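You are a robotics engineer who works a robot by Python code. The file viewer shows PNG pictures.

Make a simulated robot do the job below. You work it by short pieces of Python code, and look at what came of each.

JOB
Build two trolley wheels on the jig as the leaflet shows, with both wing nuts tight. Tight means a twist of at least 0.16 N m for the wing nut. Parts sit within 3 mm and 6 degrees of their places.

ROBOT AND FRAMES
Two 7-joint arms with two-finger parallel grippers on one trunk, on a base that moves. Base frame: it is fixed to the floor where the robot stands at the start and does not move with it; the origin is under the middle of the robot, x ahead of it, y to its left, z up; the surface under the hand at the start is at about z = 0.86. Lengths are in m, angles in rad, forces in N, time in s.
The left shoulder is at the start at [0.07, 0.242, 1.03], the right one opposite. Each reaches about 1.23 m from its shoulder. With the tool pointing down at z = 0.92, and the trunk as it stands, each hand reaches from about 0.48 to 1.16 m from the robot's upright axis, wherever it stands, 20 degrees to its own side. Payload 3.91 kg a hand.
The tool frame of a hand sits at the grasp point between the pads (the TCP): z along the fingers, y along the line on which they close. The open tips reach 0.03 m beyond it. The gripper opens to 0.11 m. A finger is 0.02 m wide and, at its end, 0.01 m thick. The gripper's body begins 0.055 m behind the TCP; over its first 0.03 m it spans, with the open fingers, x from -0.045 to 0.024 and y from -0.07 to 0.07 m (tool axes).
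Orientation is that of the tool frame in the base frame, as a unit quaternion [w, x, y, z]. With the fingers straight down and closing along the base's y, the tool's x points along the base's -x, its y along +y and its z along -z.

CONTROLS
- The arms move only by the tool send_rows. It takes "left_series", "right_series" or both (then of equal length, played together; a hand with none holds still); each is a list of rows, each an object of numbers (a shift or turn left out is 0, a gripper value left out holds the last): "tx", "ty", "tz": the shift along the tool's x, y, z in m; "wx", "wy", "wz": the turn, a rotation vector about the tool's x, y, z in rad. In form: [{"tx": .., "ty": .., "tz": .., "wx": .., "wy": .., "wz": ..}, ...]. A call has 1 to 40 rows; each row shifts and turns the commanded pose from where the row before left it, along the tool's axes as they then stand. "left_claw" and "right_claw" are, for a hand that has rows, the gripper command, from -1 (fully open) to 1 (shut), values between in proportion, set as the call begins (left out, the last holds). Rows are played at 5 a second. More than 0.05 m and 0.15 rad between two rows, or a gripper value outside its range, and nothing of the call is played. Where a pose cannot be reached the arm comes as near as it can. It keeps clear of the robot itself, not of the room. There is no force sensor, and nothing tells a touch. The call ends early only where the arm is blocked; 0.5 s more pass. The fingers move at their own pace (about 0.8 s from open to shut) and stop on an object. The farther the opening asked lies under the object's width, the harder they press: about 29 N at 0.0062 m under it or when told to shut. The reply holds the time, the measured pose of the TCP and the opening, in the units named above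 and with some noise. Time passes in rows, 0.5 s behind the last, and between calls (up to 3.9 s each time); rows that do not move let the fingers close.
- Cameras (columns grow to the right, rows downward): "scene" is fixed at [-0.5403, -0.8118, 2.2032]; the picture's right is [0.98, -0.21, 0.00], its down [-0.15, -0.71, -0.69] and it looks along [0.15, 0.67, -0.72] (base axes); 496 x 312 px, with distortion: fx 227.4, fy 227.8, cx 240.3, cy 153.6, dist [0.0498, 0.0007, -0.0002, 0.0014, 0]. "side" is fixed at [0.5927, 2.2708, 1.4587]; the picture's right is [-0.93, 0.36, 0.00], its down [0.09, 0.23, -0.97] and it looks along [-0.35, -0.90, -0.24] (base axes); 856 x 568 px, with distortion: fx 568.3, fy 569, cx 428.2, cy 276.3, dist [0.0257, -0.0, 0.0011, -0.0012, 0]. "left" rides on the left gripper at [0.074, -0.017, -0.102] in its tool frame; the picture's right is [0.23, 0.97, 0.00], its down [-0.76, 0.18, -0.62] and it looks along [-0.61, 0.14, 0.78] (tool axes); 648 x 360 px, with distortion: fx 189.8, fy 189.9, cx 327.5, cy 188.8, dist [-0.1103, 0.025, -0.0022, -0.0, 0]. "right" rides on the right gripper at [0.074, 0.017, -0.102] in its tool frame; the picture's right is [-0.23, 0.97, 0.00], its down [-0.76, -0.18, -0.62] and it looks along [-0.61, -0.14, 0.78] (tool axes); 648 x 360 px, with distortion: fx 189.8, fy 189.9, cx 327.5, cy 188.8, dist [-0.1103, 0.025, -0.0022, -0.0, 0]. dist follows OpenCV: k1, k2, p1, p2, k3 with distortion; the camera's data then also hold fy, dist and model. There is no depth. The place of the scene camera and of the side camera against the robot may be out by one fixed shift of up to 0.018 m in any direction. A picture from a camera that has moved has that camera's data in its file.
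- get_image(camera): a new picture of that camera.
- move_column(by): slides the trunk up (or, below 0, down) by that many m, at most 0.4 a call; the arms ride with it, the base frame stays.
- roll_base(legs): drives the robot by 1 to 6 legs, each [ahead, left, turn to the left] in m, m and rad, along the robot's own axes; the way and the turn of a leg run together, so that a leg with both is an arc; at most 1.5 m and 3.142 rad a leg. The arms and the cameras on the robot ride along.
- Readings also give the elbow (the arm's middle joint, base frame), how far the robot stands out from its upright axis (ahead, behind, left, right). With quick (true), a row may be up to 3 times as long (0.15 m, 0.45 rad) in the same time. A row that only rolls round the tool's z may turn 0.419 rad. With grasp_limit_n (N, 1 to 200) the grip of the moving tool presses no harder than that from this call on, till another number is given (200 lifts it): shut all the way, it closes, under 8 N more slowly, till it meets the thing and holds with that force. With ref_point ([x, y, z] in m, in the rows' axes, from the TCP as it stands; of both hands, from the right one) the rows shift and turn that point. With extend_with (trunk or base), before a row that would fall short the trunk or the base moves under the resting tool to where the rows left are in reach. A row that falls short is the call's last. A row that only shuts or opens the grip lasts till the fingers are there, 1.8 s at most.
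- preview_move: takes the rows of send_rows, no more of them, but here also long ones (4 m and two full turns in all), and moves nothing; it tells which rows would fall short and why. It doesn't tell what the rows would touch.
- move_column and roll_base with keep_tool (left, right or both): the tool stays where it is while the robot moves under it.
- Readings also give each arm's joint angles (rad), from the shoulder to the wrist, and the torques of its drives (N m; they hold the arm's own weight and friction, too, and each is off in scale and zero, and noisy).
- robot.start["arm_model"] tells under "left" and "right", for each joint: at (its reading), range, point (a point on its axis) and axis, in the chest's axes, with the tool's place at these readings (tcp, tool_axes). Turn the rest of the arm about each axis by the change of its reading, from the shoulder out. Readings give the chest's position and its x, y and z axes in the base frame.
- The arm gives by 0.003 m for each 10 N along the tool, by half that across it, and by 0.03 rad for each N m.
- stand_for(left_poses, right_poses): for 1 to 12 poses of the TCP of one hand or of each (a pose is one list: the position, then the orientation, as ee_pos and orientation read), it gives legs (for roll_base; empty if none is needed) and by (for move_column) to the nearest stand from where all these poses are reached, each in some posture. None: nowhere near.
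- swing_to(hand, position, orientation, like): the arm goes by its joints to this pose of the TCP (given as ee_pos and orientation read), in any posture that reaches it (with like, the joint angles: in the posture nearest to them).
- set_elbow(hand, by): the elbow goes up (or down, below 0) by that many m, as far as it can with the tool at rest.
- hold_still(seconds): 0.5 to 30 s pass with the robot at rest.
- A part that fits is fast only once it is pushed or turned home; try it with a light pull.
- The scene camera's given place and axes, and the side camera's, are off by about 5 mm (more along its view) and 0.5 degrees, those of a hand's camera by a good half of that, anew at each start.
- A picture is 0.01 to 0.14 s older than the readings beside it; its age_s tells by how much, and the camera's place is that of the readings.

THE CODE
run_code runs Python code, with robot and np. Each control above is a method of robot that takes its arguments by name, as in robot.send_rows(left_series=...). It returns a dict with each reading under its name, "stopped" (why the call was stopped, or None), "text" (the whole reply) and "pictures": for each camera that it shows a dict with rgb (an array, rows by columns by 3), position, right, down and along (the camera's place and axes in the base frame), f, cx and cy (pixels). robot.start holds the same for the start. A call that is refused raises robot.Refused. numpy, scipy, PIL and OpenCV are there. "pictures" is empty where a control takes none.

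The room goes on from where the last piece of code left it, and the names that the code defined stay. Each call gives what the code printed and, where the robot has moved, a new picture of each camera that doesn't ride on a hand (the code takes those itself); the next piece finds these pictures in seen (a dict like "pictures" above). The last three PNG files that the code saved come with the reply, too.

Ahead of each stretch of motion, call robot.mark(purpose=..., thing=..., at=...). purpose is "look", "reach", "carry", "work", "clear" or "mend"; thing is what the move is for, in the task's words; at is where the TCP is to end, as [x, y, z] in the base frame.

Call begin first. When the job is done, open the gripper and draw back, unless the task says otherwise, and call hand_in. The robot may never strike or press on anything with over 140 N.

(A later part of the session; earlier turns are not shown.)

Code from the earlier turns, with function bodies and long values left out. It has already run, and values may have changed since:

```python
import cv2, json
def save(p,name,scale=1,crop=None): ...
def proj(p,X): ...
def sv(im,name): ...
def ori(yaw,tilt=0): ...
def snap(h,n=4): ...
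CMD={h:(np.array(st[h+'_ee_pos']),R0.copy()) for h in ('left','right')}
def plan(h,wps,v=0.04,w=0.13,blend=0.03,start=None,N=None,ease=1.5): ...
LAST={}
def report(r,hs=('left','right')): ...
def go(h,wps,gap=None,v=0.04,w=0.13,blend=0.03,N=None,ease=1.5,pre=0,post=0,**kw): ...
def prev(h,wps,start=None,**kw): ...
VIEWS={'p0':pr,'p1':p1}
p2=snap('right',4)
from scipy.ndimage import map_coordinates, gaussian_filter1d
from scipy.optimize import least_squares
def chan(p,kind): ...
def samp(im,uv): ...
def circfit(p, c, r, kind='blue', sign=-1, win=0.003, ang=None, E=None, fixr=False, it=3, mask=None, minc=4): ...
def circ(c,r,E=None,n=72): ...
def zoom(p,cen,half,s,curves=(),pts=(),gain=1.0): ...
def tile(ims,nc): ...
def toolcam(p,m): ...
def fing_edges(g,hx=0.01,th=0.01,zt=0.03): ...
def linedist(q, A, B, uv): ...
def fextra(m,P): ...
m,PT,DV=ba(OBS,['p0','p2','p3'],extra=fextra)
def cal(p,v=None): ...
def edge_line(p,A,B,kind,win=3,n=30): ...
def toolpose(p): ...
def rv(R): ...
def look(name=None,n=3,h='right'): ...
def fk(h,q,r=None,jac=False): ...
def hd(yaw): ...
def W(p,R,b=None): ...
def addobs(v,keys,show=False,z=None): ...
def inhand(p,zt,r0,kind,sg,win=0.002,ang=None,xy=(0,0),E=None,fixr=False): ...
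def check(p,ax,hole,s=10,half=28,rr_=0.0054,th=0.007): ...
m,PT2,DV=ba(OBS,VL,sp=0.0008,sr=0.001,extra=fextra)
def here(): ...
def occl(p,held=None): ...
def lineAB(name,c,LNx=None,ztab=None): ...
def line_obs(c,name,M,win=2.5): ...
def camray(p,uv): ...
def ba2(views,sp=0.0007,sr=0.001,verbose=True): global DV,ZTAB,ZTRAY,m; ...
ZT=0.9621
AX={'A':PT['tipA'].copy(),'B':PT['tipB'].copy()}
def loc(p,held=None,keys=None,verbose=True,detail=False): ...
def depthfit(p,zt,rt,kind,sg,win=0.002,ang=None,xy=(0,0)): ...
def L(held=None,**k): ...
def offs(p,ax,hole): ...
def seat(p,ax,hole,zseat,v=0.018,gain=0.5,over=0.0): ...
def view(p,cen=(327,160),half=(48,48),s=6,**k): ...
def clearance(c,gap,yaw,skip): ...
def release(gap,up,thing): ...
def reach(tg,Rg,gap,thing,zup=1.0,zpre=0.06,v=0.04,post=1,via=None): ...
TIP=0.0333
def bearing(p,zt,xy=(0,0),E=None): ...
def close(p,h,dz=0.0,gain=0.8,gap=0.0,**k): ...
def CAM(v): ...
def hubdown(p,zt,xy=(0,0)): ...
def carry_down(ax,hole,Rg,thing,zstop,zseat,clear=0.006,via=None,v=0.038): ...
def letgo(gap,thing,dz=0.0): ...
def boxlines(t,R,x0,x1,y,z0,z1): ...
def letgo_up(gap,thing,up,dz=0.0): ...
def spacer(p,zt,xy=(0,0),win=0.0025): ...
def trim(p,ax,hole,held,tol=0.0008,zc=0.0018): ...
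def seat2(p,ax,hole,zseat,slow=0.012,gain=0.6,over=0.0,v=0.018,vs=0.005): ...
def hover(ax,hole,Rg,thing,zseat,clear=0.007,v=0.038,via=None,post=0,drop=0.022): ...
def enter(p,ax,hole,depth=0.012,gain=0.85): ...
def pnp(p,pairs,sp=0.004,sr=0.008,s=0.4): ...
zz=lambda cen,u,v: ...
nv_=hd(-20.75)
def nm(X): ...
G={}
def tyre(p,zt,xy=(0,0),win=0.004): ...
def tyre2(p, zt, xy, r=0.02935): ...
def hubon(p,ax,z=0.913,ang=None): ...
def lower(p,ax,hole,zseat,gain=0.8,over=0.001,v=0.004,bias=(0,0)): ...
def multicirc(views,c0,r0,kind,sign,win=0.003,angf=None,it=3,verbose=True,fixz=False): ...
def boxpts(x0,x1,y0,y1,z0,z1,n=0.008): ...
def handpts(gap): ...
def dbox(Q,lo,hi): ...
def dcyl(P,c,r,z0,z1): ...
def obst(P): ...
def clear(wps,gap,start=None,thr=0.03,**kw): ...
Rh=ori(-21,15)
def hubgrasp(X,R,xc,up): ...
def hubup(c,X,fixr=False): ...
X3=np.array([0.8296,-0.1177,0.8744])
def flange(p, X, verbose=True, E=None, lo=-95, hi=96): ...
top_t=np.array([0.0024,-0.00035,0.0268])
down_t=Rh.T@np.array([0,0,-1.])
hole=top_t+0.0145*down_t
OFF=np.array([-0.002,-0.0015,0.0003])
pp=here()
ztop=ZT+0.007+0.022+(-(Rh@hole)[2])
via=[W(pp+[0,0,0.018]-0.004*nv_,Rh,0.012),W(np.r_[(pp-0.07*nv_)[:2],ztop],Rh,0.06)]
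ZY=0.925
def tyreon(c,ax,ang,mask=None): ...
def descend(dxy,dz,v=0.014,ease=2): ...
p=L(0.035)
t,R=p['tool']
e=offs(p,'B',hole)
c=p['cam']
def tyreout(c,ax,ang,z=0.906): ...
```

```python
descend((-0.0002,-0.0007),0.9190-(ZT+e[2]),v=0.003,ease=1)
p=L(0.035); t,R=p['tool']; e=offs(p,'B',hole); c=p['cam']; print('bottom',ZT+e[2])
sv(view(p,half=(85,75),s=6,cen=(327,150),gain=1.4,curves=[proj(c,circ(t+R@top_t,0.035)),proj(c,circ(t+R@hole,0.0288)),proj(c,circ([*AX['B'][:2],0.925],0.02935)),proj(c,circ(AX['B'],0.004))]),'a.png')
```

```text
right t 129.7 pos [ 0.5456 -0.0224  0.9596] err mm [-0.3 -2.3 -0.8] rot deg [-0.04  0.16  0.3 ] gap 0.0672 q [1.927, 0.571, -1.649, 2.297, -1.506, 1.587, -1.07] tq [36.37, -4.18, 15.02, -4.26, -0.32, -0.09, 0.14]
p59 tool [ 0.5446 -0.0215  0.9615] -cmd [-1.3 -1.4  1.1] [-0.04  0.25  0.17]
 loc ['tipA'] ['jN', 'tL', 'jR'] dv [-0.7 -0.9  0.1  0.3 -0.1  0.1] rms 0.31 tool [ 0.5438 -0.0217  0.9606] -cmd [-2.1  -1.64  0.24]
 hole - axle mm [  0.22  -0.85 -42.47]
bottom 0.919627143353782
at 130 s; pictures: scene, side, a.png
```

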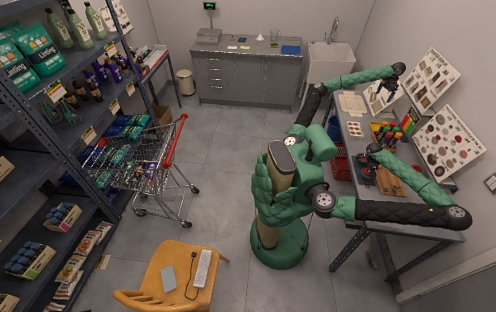

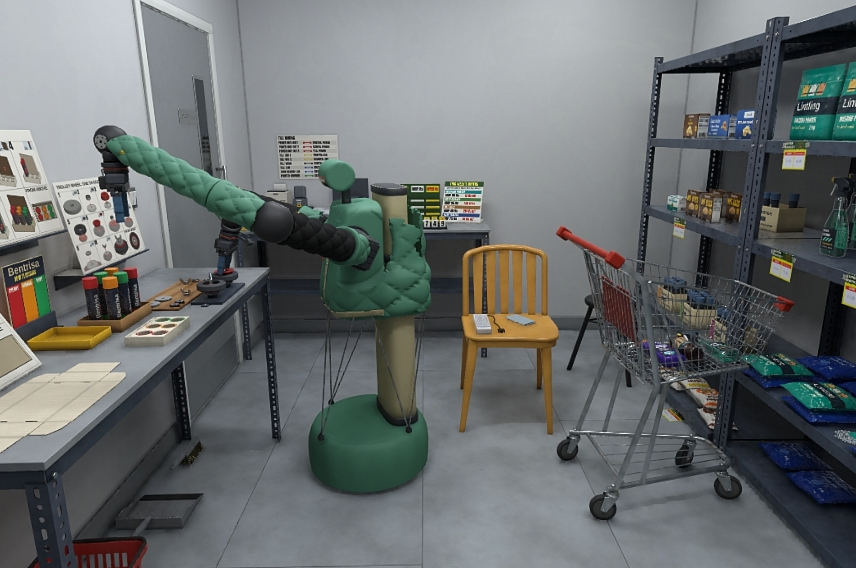

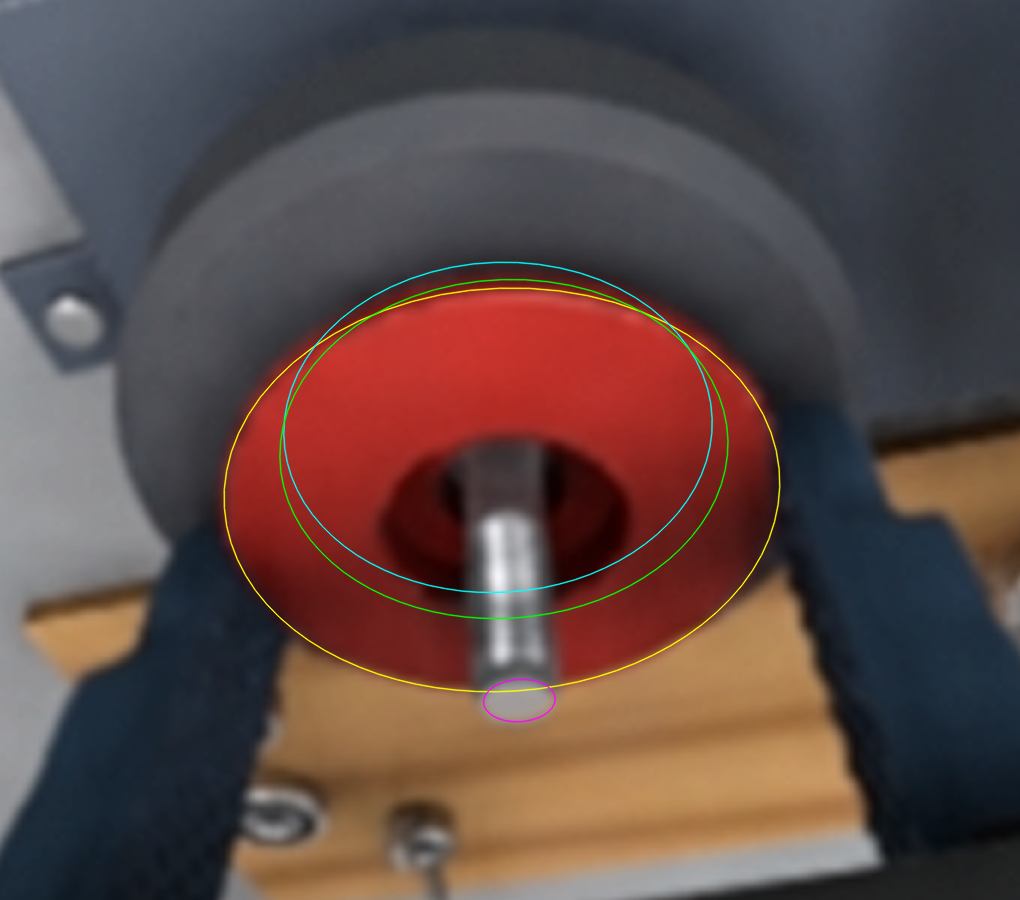

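```python
letgo(0.088,'hub half')
p=L(); t,R=p['tool']; c=p['cam']
Xf=np.array([AX['B'][0],AX['B'][1]-0.0007,0.9283]); flange(p,Xf,lo=-95,hi=96)
sv(view(p,half=(85,75),s=6,cen=(327,150),gain=1.4,curves=[proj(c,circ(Xf,0.035)),proj(c,circ(Xf,0.0154)),proj(c,circ(Xf-[0,0,0.0035],0.035)),proj(c,circ(AX['B'],0.004))]),'a.png')
G['H4']=np.array([0.9360,-0.0295,0.8744])
for tilt in(44,48,52):
    Rk=ori(-21,tilt); corner=np.array([0.01,0,TIP]); hc=0.0085
    tg=G['H4']-[0,0,hc]-Rk@corner; print(tilt,tg,'flange top in tool',Rk.T@(G['H4']-tg))
    clear([W(tg,Rk)],0.088,start=(tg-OFF-nv_*0.06+[0,0,0.02],Rk))
```

```text
right t 130.7 pos [ 0.5461 -0.0223  0.9592] err mm [ 0.2 -2.2 -1.2] rot deg [-0.11  0.31  0.19] gap 0.0882 q [1.927, 0.571, -1.649, 2.295, -1.506, 1.587, -1.072] tq [36.65, -4.52, 16.0, -3.72, -0.32, 0.07, 0.23]
p60 tool [ 0.5451 -0.0206  0.9609] -cmd [-0.82 -0.52  0.5 ] [-0.03  0.24  0.14]
 loc ['B2', 'tipA', 'tipB'] ['jN', 'tL', 'jR', 'tR'] dv [-1.1 -0.5  0.3  0.1 -0.2 -1.9] rms 0.51 tool [ 0.5444 -0.0215  0.9602] -cmd [-1.47 -1.41 -0.15]
 flange [ 0.548  -0.0237  0.9283] 70.45 0.12 43 recess [ 0.5481 -0.0235  0.9283] 31.46 | in tool [ 4.13 -0.68 31.95] by size [ 4.57 -0.56 31.12] [ 4.56 -0.41 31.12]
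44 [ 0.92111992 -0.02378807  0.8968006 ] flange top in tool [ 4.09540385e-03 -9.05457677e-18  2.71856117e-02]
{'table': (6.2, 'fingers', 1.0), 'shelf': (7.6, 'plug', 1.0), 'leaflet': (16.2, 'plug', 1.0)}
48 [ 0.91914382 -0.02302952  0.8956135 ] flange top in tool [3.68326898e-03 1.46327029e-18 2.76123898e-02]
{'N2': (26.7, 'cam2', 0.0), 'table': (6.2, 'fingers', 1.0), 'D3': (21.0, 'cam2', 1.0), 'shelf': (14.6, 'plug', 1.0), 'leaflet': (24.0, 'plug', 1.0), 'tray': (27.6, 'camera', 1.0)}
52 [ 0.91724984 -0.02230249  0.89428163] flange top in tool [ 3.30190859e-03 -4.27557059e-18  2.80668775e-02]
{'D3': (9.3, 'cam2', 1.0), 'N2': (17.1, 'cam2', 0.0), 'table': (6.2, 'fingers', 1.0), 'tray': (16.5, 'cam2', 1.0), 'shelf': (21.5, 'plug', 1.0)}
at 131 s; pictures: scene, side, a.png
```

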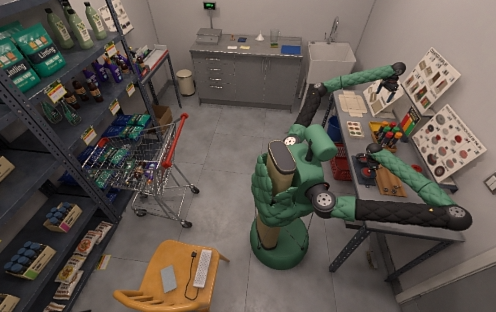

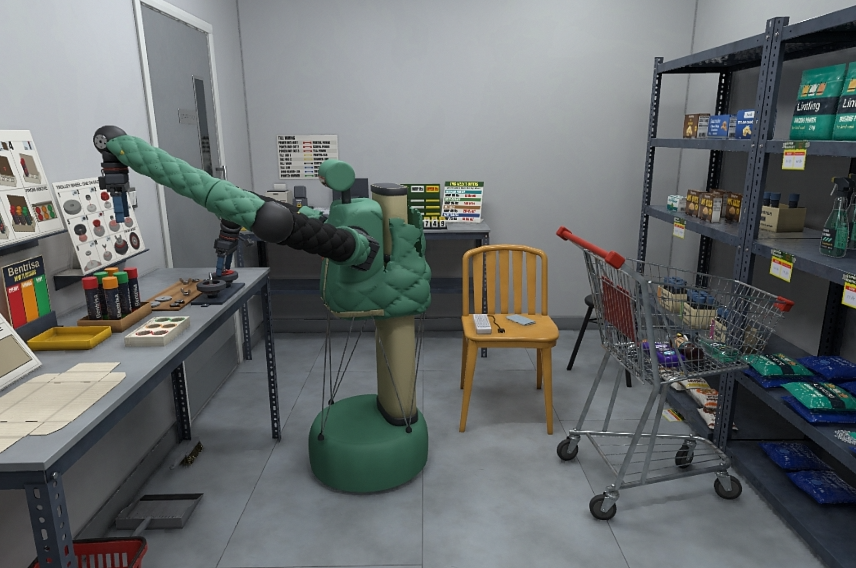

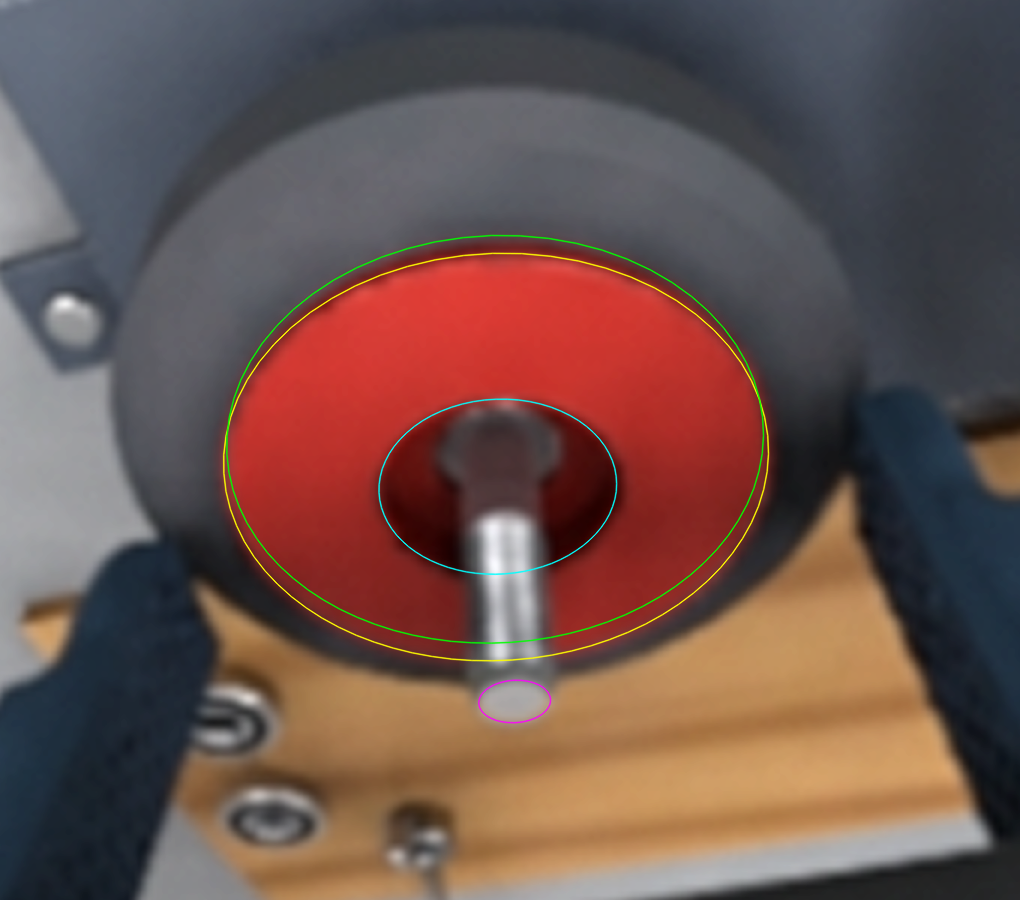

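```python
Rk=ori(-21,49); corner=np.array([0.01,0,TIP])
tg=G['H4']-[0,0,0.0085]-Rk@corner; pre=tg-nv_*0.03+[0,0,0.006]; pp=here()
wp=[W((pp[0],pp[1],1.012),Rh,0.025),W(tg-nv_*0.15+[0,0,0.085],ori(-21,42),0.06),W(tg-nv_*0.075+[0,0,0.02],Rk,0.04),W(pre,Rk)]
clear(wp+[W(tg,Rk)],0.088)
top4=Rk.T@(G['H4']-tg); hole4=top4+0.0145*(Rk.T@np.array([0,0,-1.]))
hov=AX['A']+[0,0,0.007]-Rk@hole4
wp2=[W(tg+[0,0,0.006]-nv_*0.004,Rk,0.005),W(tg-nv_*0.06+[0,0,0.025],Rk,0.04),W(np.r_[(tg-nv_*0.17)[:2],hov[2]+0.022],Rk,0.06),W(hov+[0,0,0.022],Rk,0.014),W(hov-[0,0,0.05],Rk)]
clear(wp2,0.07,start=(tg-OFF,Rk))
prev('right',wp+[W(tg,Rk,0)]+wp2,v=0.045);
```

```text
{'tyreB': (0.9, 'fingers', 0.0), 'N2': (20.4, 'cam2', 3.3), 'table': (6.2, 'fingers', 5.0), 'D3': (18.0, 'cam2', 5.0), 'tray': (25.0, 'camera', 5.0), 'shelf': (16.5, 'plug', 5.0), 'leaflet': (25.7, 'plug', 5.0)}
{'shelf': (14.9, 'plug', 0.7), 'leaflet': (24.7, 'plug', 0.8), 'tray': (25.0, 'camera', 0.0), 'D3': (18.0, 'cam2', 0.0), 'table': (6.2, 'fingers', 0.0), 'tyreA': (0.1, 'fingers', 5.0)}
23 every row is in reach
at 131 s; pictures: scene, side
```

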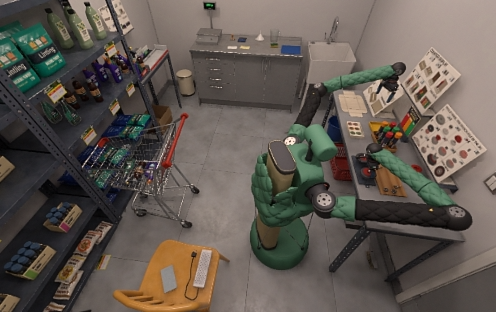

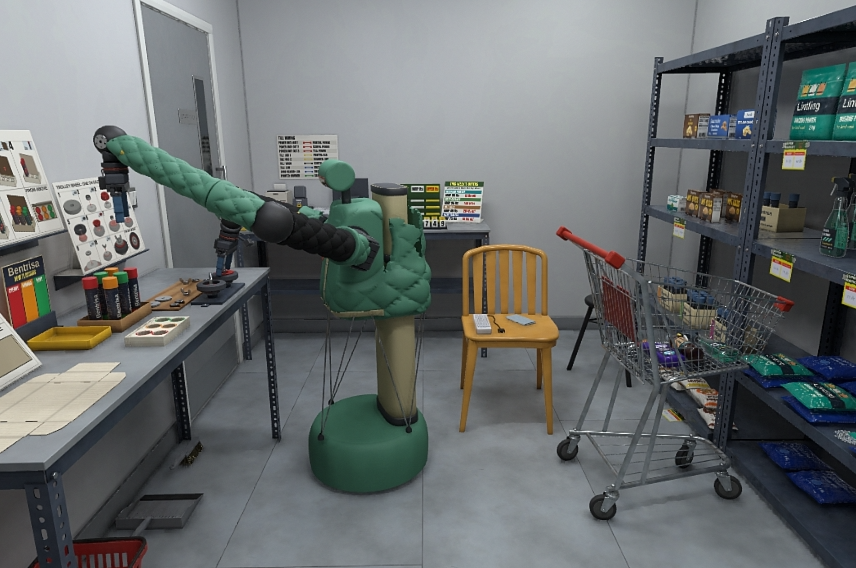

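```python
robot.mark(purpose='reach',thing='hub half under the shelf, flange up (step 6)',at=np.round(tg,4).tolist())
r=go('right',wp,v=0.035,w=0.11,ease=2.5); print(r['right_elbow'])
p=L(); t,R=p['tool']; c=p['cam']; save(p,'b.png',2)
sv(zoom(c,proj(c,G['H4']),(60,30),11,[proj(c,circ(G['H4'],0.035)),proj(c,circ(G['H4']-[0,0,0.0035],0.035)),proj(c,circ(G['H4']-[0,0,0.0145],0.0288))],gain=1.5),'a.png')
pl2=snap('left',3); sv(zoom(pl2,(130,70),(130,70),5),'c.png')
```

```text
right t 134.2 pos [ 0.8918 -0.0131  0.8989] err mm [-0.8 -2.4 -2.1] rot deg [-0.26  0.25 -0.29] gap 0.0882 q [1.866, 0.379, -1.943, 1.726, -2.203, 1.426, -1.309] tq [48.23, -1.83, 17.94, -3.9, -0.81, 0.02, 0.19]
[0.5672, -0.4078, 1.1688]
p61 tool [ 0.891  -0.0127  0.9005] -cmd [-1.58 -1.93 -0.52] [-0.05  0.31 -0.2 ]
 loc [] [] dv [0. 0. 0. 0. 0. 0.] rms None tool [ 0.891  -0.0127  0.9005] -cmd [-1.58 -1.93 -0.52]
at 134 s; pictures: scene, side, b.png, a.png, c.png
```

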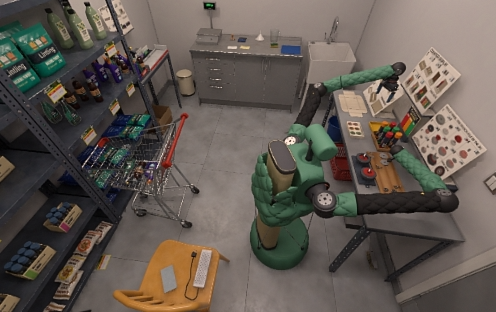

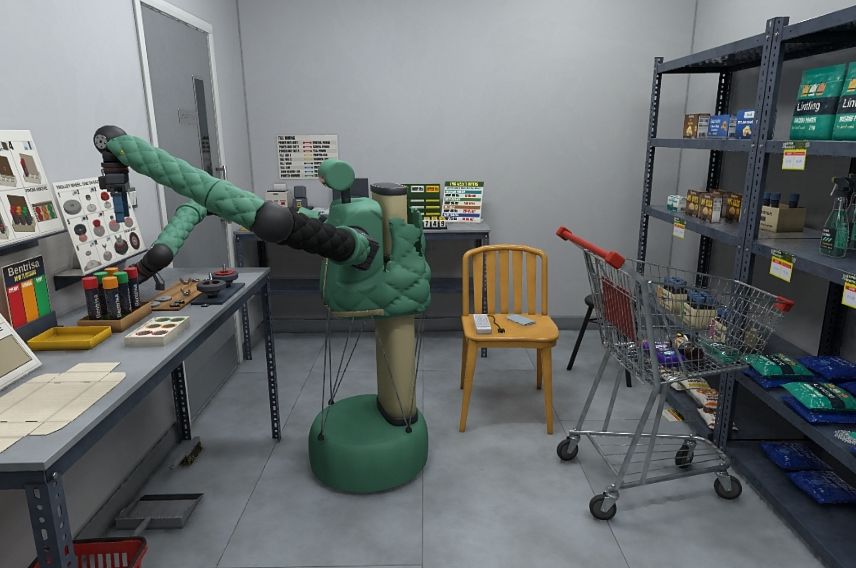

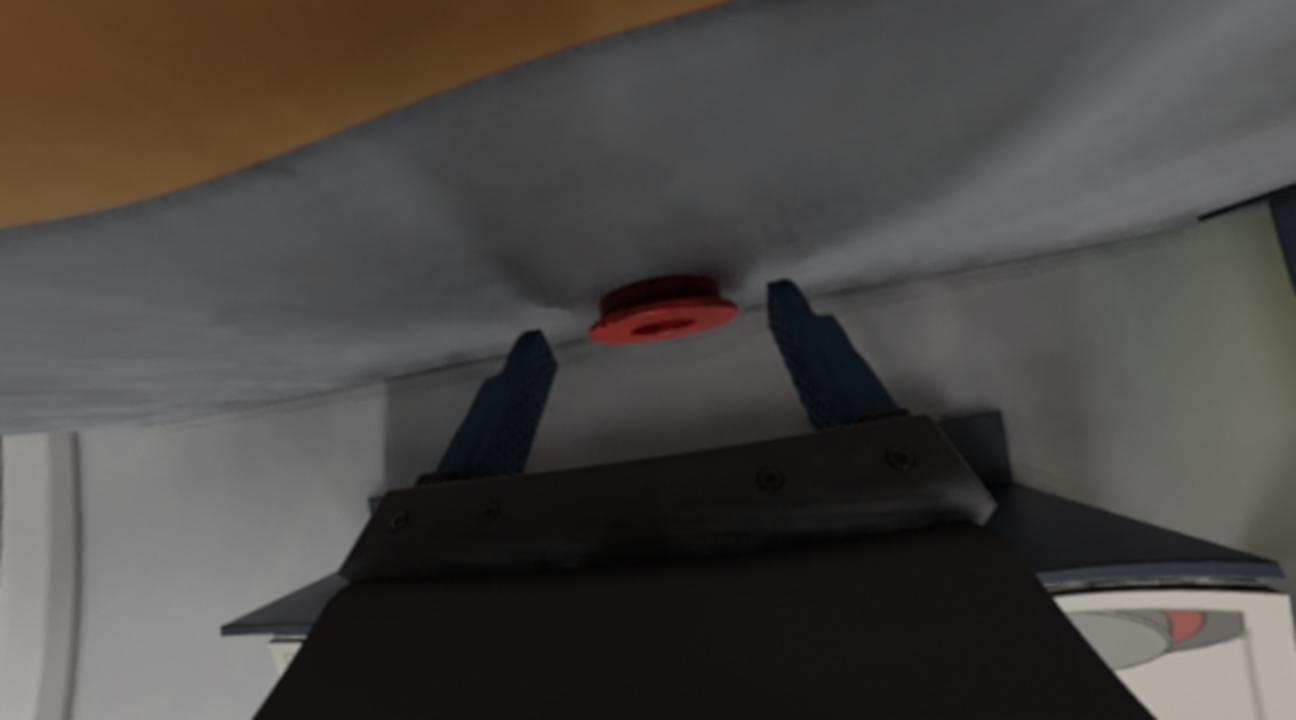

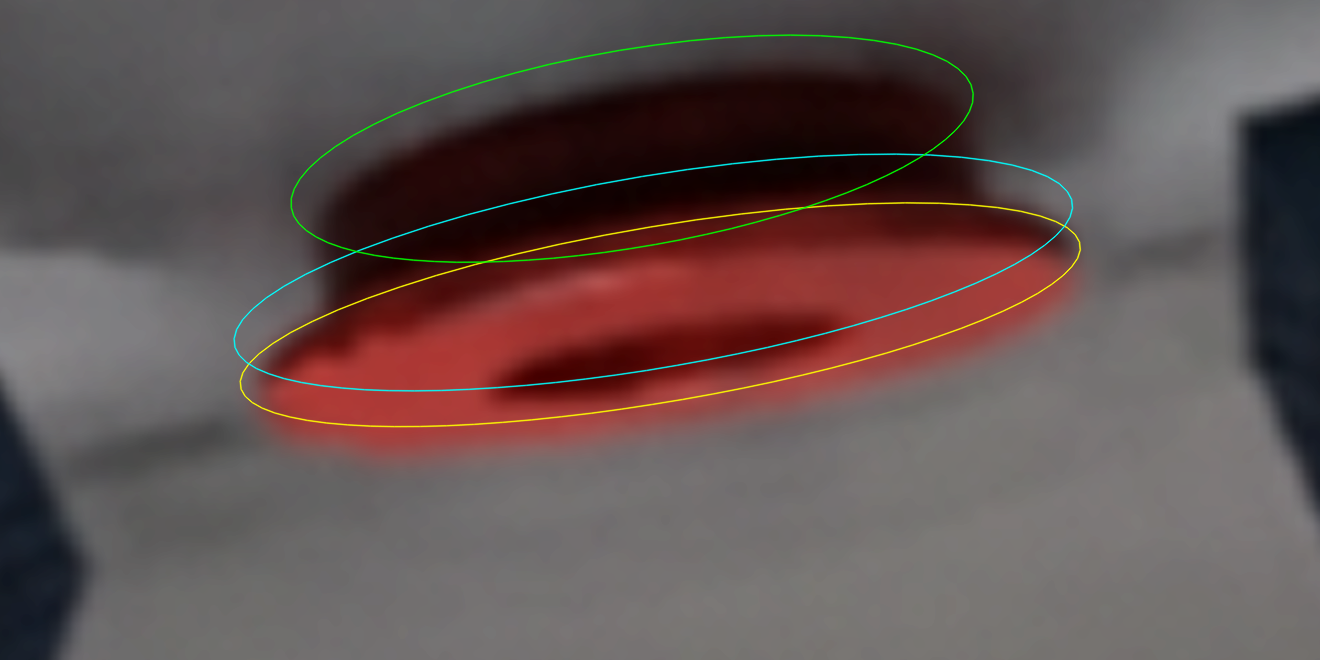

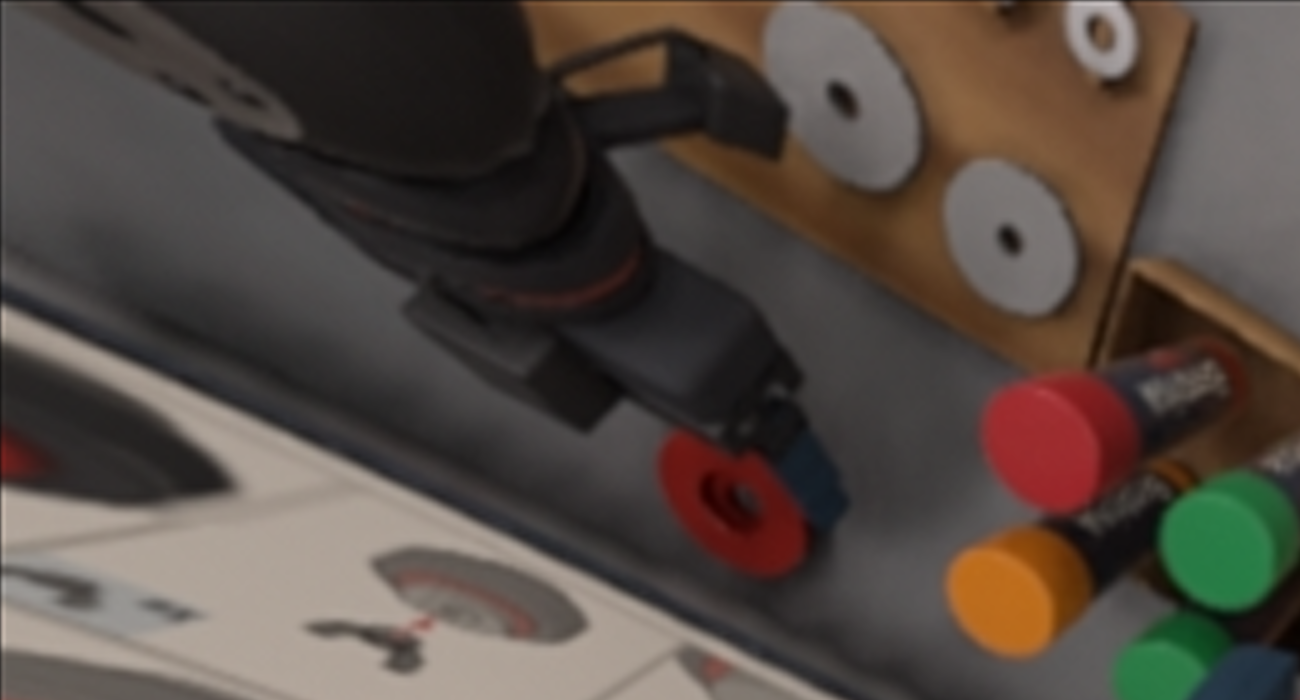

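```python
def hull_pts(c,X,r,z0,z1,E=None,up=None):
    up=np.array([0,0,1.]) if up is None else up
    P=np.vstack([circ(X+up*z,r,E,n=121)[:-1] for z in(z0,z1)]); uv=proj(c,P).astype(np.float32)
    return cv2.convexHull(uv)[:,0]
def silfit(c,X,cyls,kind='green',sign=1,mask=None,win=3.5,it=4,keep=None,verbose=True,prior=0.01):
    im=chan(c,kind); X=np.array(X,float); X0=X.copy()
    for k in range(it):
        H=[hull_pts(c,X,*cy) for cy in cyls]; Q=[]; I=[]
        for i,h in enumerate(H):
            hh=np.vstack([h,h[:1]]); s=np.r_[0,np.cumsum(np.linalg.norm(np.diff(hh,axis=0),axis=1))]; u=np.arange(0,s[-1],1.5)
            f=lambda u:np.stack([np.interp(u%s[-1],s,hh[:,j]) for j in(0,1)],1)
            pts=f(u); d=f(u+0.7)-f(u-0.7); n=np.stack([d[:,1],-d[:,0]],1); n/=np.linalg.norm(n,axis=1,keepdims=True); n*=np.sign(np.sum(n*(pts-h.mean(0)),1))[:,None]
            ok=np.array([all(cv2.pointPolygonTest(H[j],(float(a),float(b)),True)<-1.5 for j in range(len(H)) if j!=i) for a,b in pts])
            ok&=(pts[:,0]>5)&(pts[:,0]<642)&(pts[:,1]>5)&(pts[:,1]<354)
            if mask is not None: ok&=mask[np.clip(pts[:,1].round().astype(int),0,359),np.clip(pts[:,0].round().astype(int),0,647)]==0
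            if keep is not None: ok&=keep(i,pts,n)
            pts=pts[ok]; n=n[ok]
            if not len(pts): continue
            w=win if k<2 else 1.8; ss=np.linspace(-w,w,61); J=samp(im,pts[:,None]+ss[None,:,None]*n[:,None]); g=gaussian_filter1d(J,3,axis=1,order=1,mode='nearest'); g=np.abs(g) if sign==0 else sign*g
            j=g.argmax(1); ok=(j>2)&(j<58)&(J.max(1)-J.min(1)>6); Q.append((pts+ss[j][:,None]*n)[ok]); I+= [i]*ok.sum()
        Q=np.vstack(Q); I=np.array(I)
        def res(x):
            H=[hull_pts(c,x,*cy) for cy in cyls]
            return np.r_[[cv2.pointPolygonTest(H[i],(float(a),float(b)),True) for i,(a,b) in zip(I,Q)],(x-X0)/prior]
        o=least_squares(lambda d:res(X+d*0.001),np.zeros(3),loss='cauchy',f_scale=0.3,diff_step=None,jac=lambda d:np.stack([(res(X+(d+e*0.1)*0.001)-res(X+(d-e*0.1)*0.001))/0.2 for e in np.eye(3)],1)); X=X+o.x*0.001
    if verbose: print(' sil',np.round(X,4),'n',len(Q),'mad',round(float(np.median(np.abs(o.fun[:-3]))),2))
    return X,Q,[np.vstack([h,h[:1]]) for h in [hull_pts(c,X,*cy) for cy in cyls]]
HUBC=[(0.035,-0.0033,-0.0004),(0.0288,-0.0142,-0.003)]
X4,Q,H=silfit(c,G['H4']+[0.003,0,0.002],HUBC); print(R.T@(X4-t))
ims=[zoom(c,proj(c,X4),(55,28),11,H,[Q],gain=1.5)]
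for v,X in(('p54',X3),('p55',X3-[0.0017,-0.002,0])):
    cc=CAM(v); Xs,Q2,H2=silfit(cc,X,HUBC); tt,RR=VIEWS[v]['tool']; print(RR.T@(Xs-tt))
sv(tile(ims,1),'a.png')
```

```text
sil [ 0.9379 -0.0295  0.8764] n 120 mad 0.26
[-0.014797    0.00129522  0.05332519]
 sil [ 0.8298 -0.1176  0.8745] n 120 mad 0.16
[-0.00140993  0.00075321  0.05170835]
 sil [ 0.8298 -0.1164  0.8726] n 133 mad 0.2
[0.00202049 0.00076289 0.02769831]
at 134 s; pictures: a.png
```

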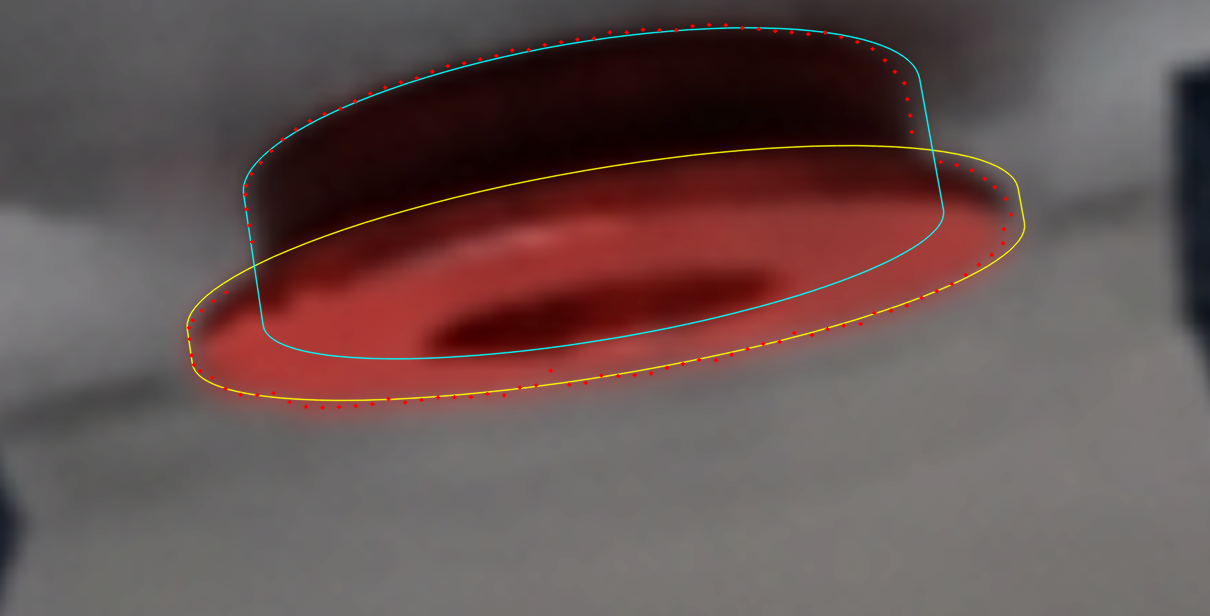

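```python
def chan(p,kind):
    a=p['rgb'].astype(np.float32)
    if ':' in kind:
        kind,g=kind.split(':'); g=float(g); a=(a/128)**g*128
    if kind=='gray': return a.mean(2)
    if kind=='blue': return a[...,2]
    if kind=='red': return a[...,0]-a[...,1]
    if kind=='r': return a[...,0]
    if kind=='green': return a[...,1]
for g in(1.0,1.6,2.2):
    k=':%g'%g; o=[]
    # bright on dark: disc, axle tip; dark on bright: holes, flange, tyre
    o.append(('disc',circfit(CAM('p10'),PT['D2'],0.028,'blue'+k,-1,0.002)['r']*2e3))
    o.append(('dischole',circfit(CAM('p10'),PT['D2'],0.0054,'blue'+k,1,0.002)['r']*2e3))
    o.append(('tip',circfit(CAM('p6'),AX['B'],0.004,'gray'+k,-1,0.0012)['r']*2e3))
    o.append(('flange54',circfit(CAM('p54'),X3-[0,0,0.0005],0.035,'green'+k,1,0.002,ang=-21+np.arange(-95,96,5))['r']*2e3))
    o.append(('flangeHR',circfit(CAM('p25'),[0.5064,-0.1813,0.862],0.035,'green'+k,1,0.002,ang=159+np.arange(-85,86,5))['r']*2e3))
    o.append(('tyre45',circfit(CAM('p45'),[0.5985,-0.2935,0.8785],0.05,'green'+k,1,0.003,ang=-21+np.arange(-95,96,5))['r']*2e3))
    print(g,[(a,round(b,2)) for a,b in o])
# edge profile across a finger
q=toolcam(p2,m); A,B=fing_edges(0.1099)[(-1,'far')]; pp0=VIEWS['p0']
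uv=proj(q,A+np.linspace(0,1,30)[:,None]*(B-A)); dd=uv[-1]-uv[0]; n=np.array([-dd[1],dd[0]])/np.linalg.norm(dd); ss=np.arange(-4,4.1,0.5)
print(np.round(samp(chan(pp0,'r'),uv[:,None]+ss[None,:,None]*n).mean(0),1))
```

```text
1.0 [('disc', np.float64(55.95)), ('dischole', np.float64(10.78)), ('tip', np.float64(8.1)), ('flange54', np.float64(69.91)), ('flangeHR', np.float64(68.82)), ('tyre45', np.float64(99.99))]
1.6 [('disc', np.float64(55.52)), ('dischole', np.float64(11.24)), ('tip', np.float64(7.9)), ('flange54', np.float64(70.26)), ('flangeHR', np.float64(69.14)), ('tyre45', np.float64(100.17))]
2.2 [('disc', np.float64(55.2)), ('dischole', np.float64(11.6)), ('tip', np.float64(7.72)), ('flange54', np.float64(70.68)), ('flangeHR', np.float64(69.43)), ('tyre45', np.float64(100.25))]
[120.7 120.7 121.  121.5 121.6 119.8 113.8 101.7  83.9  64.   46.4  34.8
  29.6  28.5  28.7  28.8  28.7]
at 134 s; pictures: none, as the robot has not moved
```

```python
def widthfit(c,X,r,z,kind='green',sign=1,win=3.0,dzs=(0,)):
    # left and right outline of an upright cylinder (radius r, at X+z): gives the axis in plan
    im=chan(c,kind); X=np.array(X,float)
    for it in range(3):
        v=(X-c['position'])[:2]; D=np.linalg.norm(v); v/=D; lat=np.array([-v[1],v[0],0]); az=[]; pts=[]
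        for s in(-1,1):
            A=[]
            for dz in dzs:
                a=np.arcsin(r/D); P0=X+[0,0,z+dz]+r*(s*lat*np.cos(a)-np.r_[v,0]*np.sin(a))
                ss=np.linspace(-1,1,81)*win*0.00077; P=P0+s*ss[:,None]*lat; J=samp(im,proj(c,P)); g=gaussian_filter1d(J,3,order=1,mode='nearest'); g=np.abs(g) if sign==0 else sign*g
                w=np.maximum(g-g.max()*0.5,0); Pe=P0+s*lat*(w@ss/w.sum()); d=(Pe-c['position'])[:2]; A.append(np.arctan2(d@lat[:2],d@v)); pts.append(proj(c,Pe))
            az.append(np.median(A))
        D2=r/np.sin((az[1]-az[0])/2); am=np.mean(az); X[:2]=c['position'][:2]+D2*(v*np.cos(am)+lat[:2]*np.sin(am))
    return X,np.array(pts)
Xw=X4+nv_*0.003
for it in range(2):
    Xa,pa_=widthfit(c,Xw,0.0349,-0.0018,dzs=(-0.0005,0,0.0005)); Xb,pb_=widthfit(c,Xw,0.0288,-0.0095,dzs=(-0.002,-0.001,0,0.001)); print(Xa,Xb,nm(Xa),nm(Xb))
    Xw[:2]=(Xa[:2]+Xb[:2])/2
    f=circfit(c,Xw,0.0154,'r',1,0.004,E=None,it=1)
HUBC=[(0.0349,-0.0036,-0.0004),(0.0288,-0.0147,-0.003)]
def zfit(c,X,cyls,**k):
    Xs,Q,H=silfit(c,X,cyls,keep=lambda i,pts,n:np.abs(n[:,1])>0.9,prior=np.array([1e-4,1e-4,0.01]),verbose=False,**k); return Xs,Q,H
X4,Q,H=zfit(c,Xw,HUBC); print(X4,'in tool',np.round(R.T@(X4-t)*1e3,2))
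sv(zoom(c,proj(c,X4),(55,28),11,H,[Q,pa_,pb_],gain=1.5),'a.png')
```

```text
[ 0.93964134 -0.03087192  0.87641875] [ 0.94204701 -0.03202528  0.87641875] [0.8896 0.304  0.8764] [0.8923 0.3038 0.8764]
[ 0.93964852 -0.03087499  0.87641875] [ 0.94204242 -0.03202286  0.87641875] [0.8896 0.304  0.8764] [0.8923 0.3038 0.8764]
[ 0.9408368  -0.03144855  0.87583428] in tool [-16.6    0.56  56.27]
at 134 s; pictures: a.png
```

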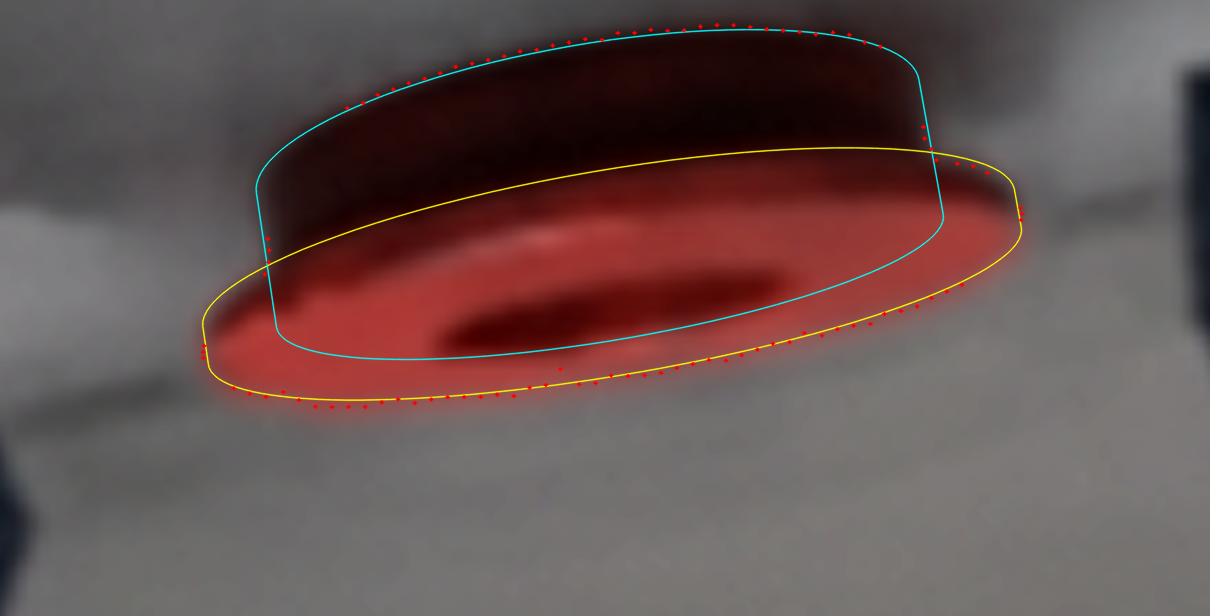

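```python
def kappa(R): return np.array([0,0,-0.0033])-R@np.array([0,0,0.0033])
X4r=X4-nv_*0.0018; X4r[2]=0.8761
d=(X4r-[0,0,0.0088]-R@corner)-t; print(d)
def look(name=None,n=3,h='right'):
    p=snap(h,n); t,R=toolpose(p); p['position']=p['position']+kappa(R); t,R=toolpose(p); p['tool']=(t,R); p['cmd']=(CMD[h][0]+kappa(R),CMD[h][1]); p['gap']=LAST.get(h+'_finger_gap')
    print(name,'tool',np.round(t,4),'-cmd',np.round((t-p['cmd'][0])*1e3,2),rv(R@CMD[h][1].T))
    if name: VIEWS[name]=p
    return p
def W(p,R,b=None):
    x=np.array(p,float)-OFF-kappa(R); return (x,R) if b is None else (x,R,b)
def here(): return CMD['right'][0]+OFF+kappa(CMD['right'][1])
go('right',[(CMD['right'][0]+d,Rk)],v=0.012,post=1)
p=L(); t,R=p['tool']; c=p['cam']
def hubside(p,X,body=True):
    t,R=p['tool']; c=p['cam']; X=np.array(X,float)
    for it in range(2):
        X,Q,H=zfit(c,X,HUBC,mask=None)
        Xa,pa_=widthfit(c,X,0.0348,-0.0018,dzs=(-0.0005,0,0.0005)); Xb,pb_=widthfit(c,X,0.02845,-0.0095,dzs=(-0.002,-0.001,0,0.001))
        X[:2]=Xb[:2] if body=='only' else (Xa[:2]+Xb[:2])/2
    print(' by flange',nm(Xa),'by body',nm(Xb),'in tool',np.round(R.T@(X-t)*1e3,2),'above the lowest corner',round((X-(t+R@corner))[2]*1e3,1),'ahead of it',round((X-(t+R@corner))@nv_*1e3,1))
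    return X,zoom(c,proj(c,X),(65,30),10,H,[Q,pa_,pb_],gain=1.5)
HUBC=[(0.0348,-0.0037,-0.0004),(0.02845,-0.0148,-0.003)]
X4,im=hubside(p,t+R@top4); sv(im,'a.png')
pl2=snap('left',3); sv(zoom(pl2,(130,80),(80,60),8),'c.png')
```

```text
[ 0.03097534 -0.01141727 -0.00369597]
right t 135.4 pos [ 0.9223 -0.0228  0.8949] err mm [-1.3 -0.7 -2.4] rot deg [-0.26  0.25 -0.29] gap 0.0882 q [1.852, 0.377, -1.948, 1.658, -2.206, 1.381, -1.356] tq [49.61, -1.94, 17.92, -3.28, -0.81, 0.09, 0.12]
p62 tool [ 0.9204 -0.0233  0.8948] -cmd [-0.92 -2.02 -1.41] [-0.01  0.34 -0.15]
 loc [] [] dv [0. 0. 0. 0. 0. 0.] rms None tool [ 0.9204 -0.0233  0.8948] -cmd [-0.92 -2.02 -1.41]
 by flange [0.8878 0.3044 0.8745] by body [0.8902 0.3044 0.8745] in tool [ 1.93  0.24 28.5 ] above the lowest corner 9.2 ahead of it 1.7
at 135 s; pictures: scene, side, a.png, c.png
```

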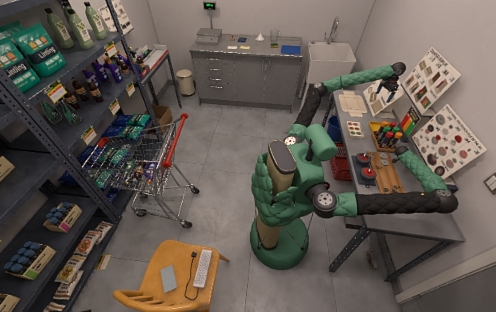

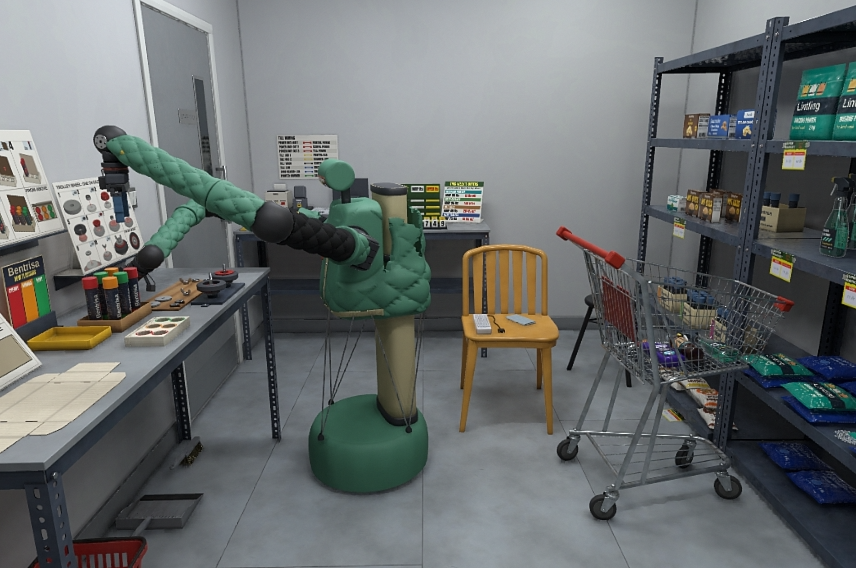

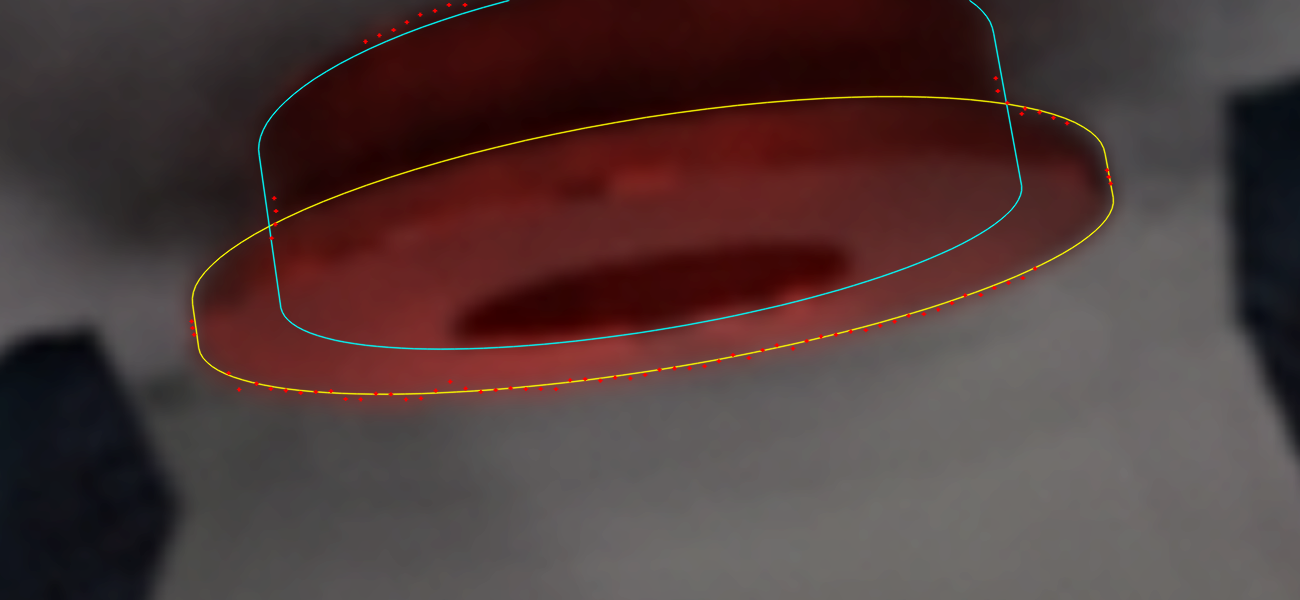

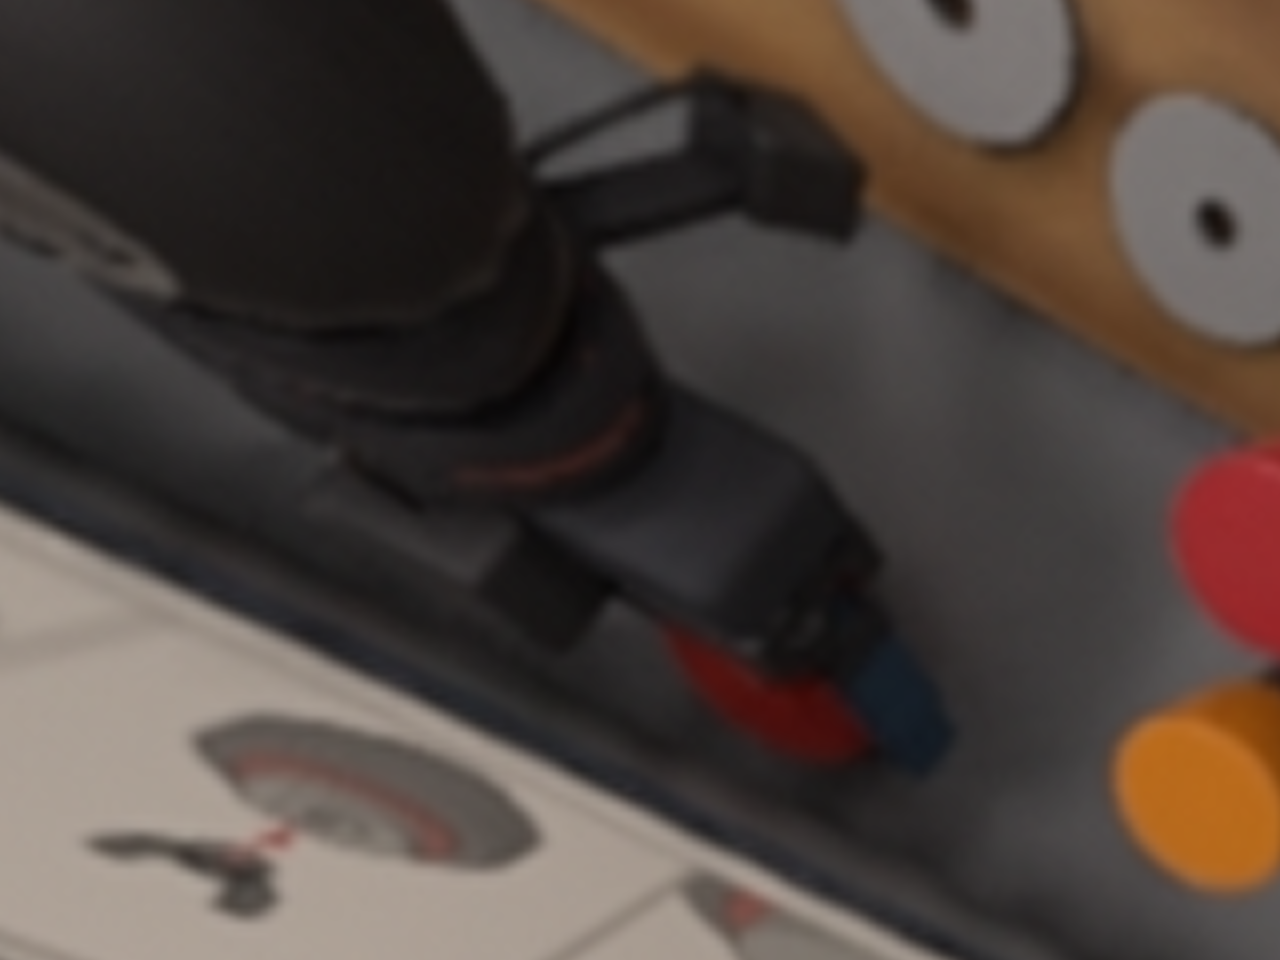

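```python
close(p,(0,0),gain=0)
p=L(0.035); t,R=p['tool']; c=p['cam']
X4,im=hubside(p,X4,'only'); sv(view(p,half=(70,40),s=10,cen=(327,150),gain=2.2,curves=[proj(c,circ(X4,0.0348)),proj(c,circ(X4,0.0154)),proj(c,circ(X4-[0,0,0.0148],0.02845))]),'a.png')
```

```text
right t 136.6 pos [ 0.9223 -0.0224  0.8951] err mm [-1.3 -0.3 -2.2] rot deg [ 0.13 -0.19 -0.2 ] gap 0.0667 q [1.85, 0.379, -1.948, 1.66, -2.215, 1.379, -1.347] tq [48.34, -1.87, 17.04, -3.77, -0.53, -0.03, 0.15]
p63 tool [ 0.9205 -0.0232  0.8953] -cmd [-0.77 -1.98 -0.82] [ 0.17 -0.17 -0.2 ]
 loc [] [] dv [0. 0. 0. 0. 0. 0.] rms None tool [ 0.9205 -0.0232  0.8953] -cmd [-0.77 -1.98 -0.82]
 by flange [0.8909 0.3054 0.8749] by body [0.8946 0.3036 0.8749] in tool [-1.32 -0.67 32.67] above the lowest corner 9.0 ahead of it 6.9
at 137 s; pictures: scene, side, a.png
```

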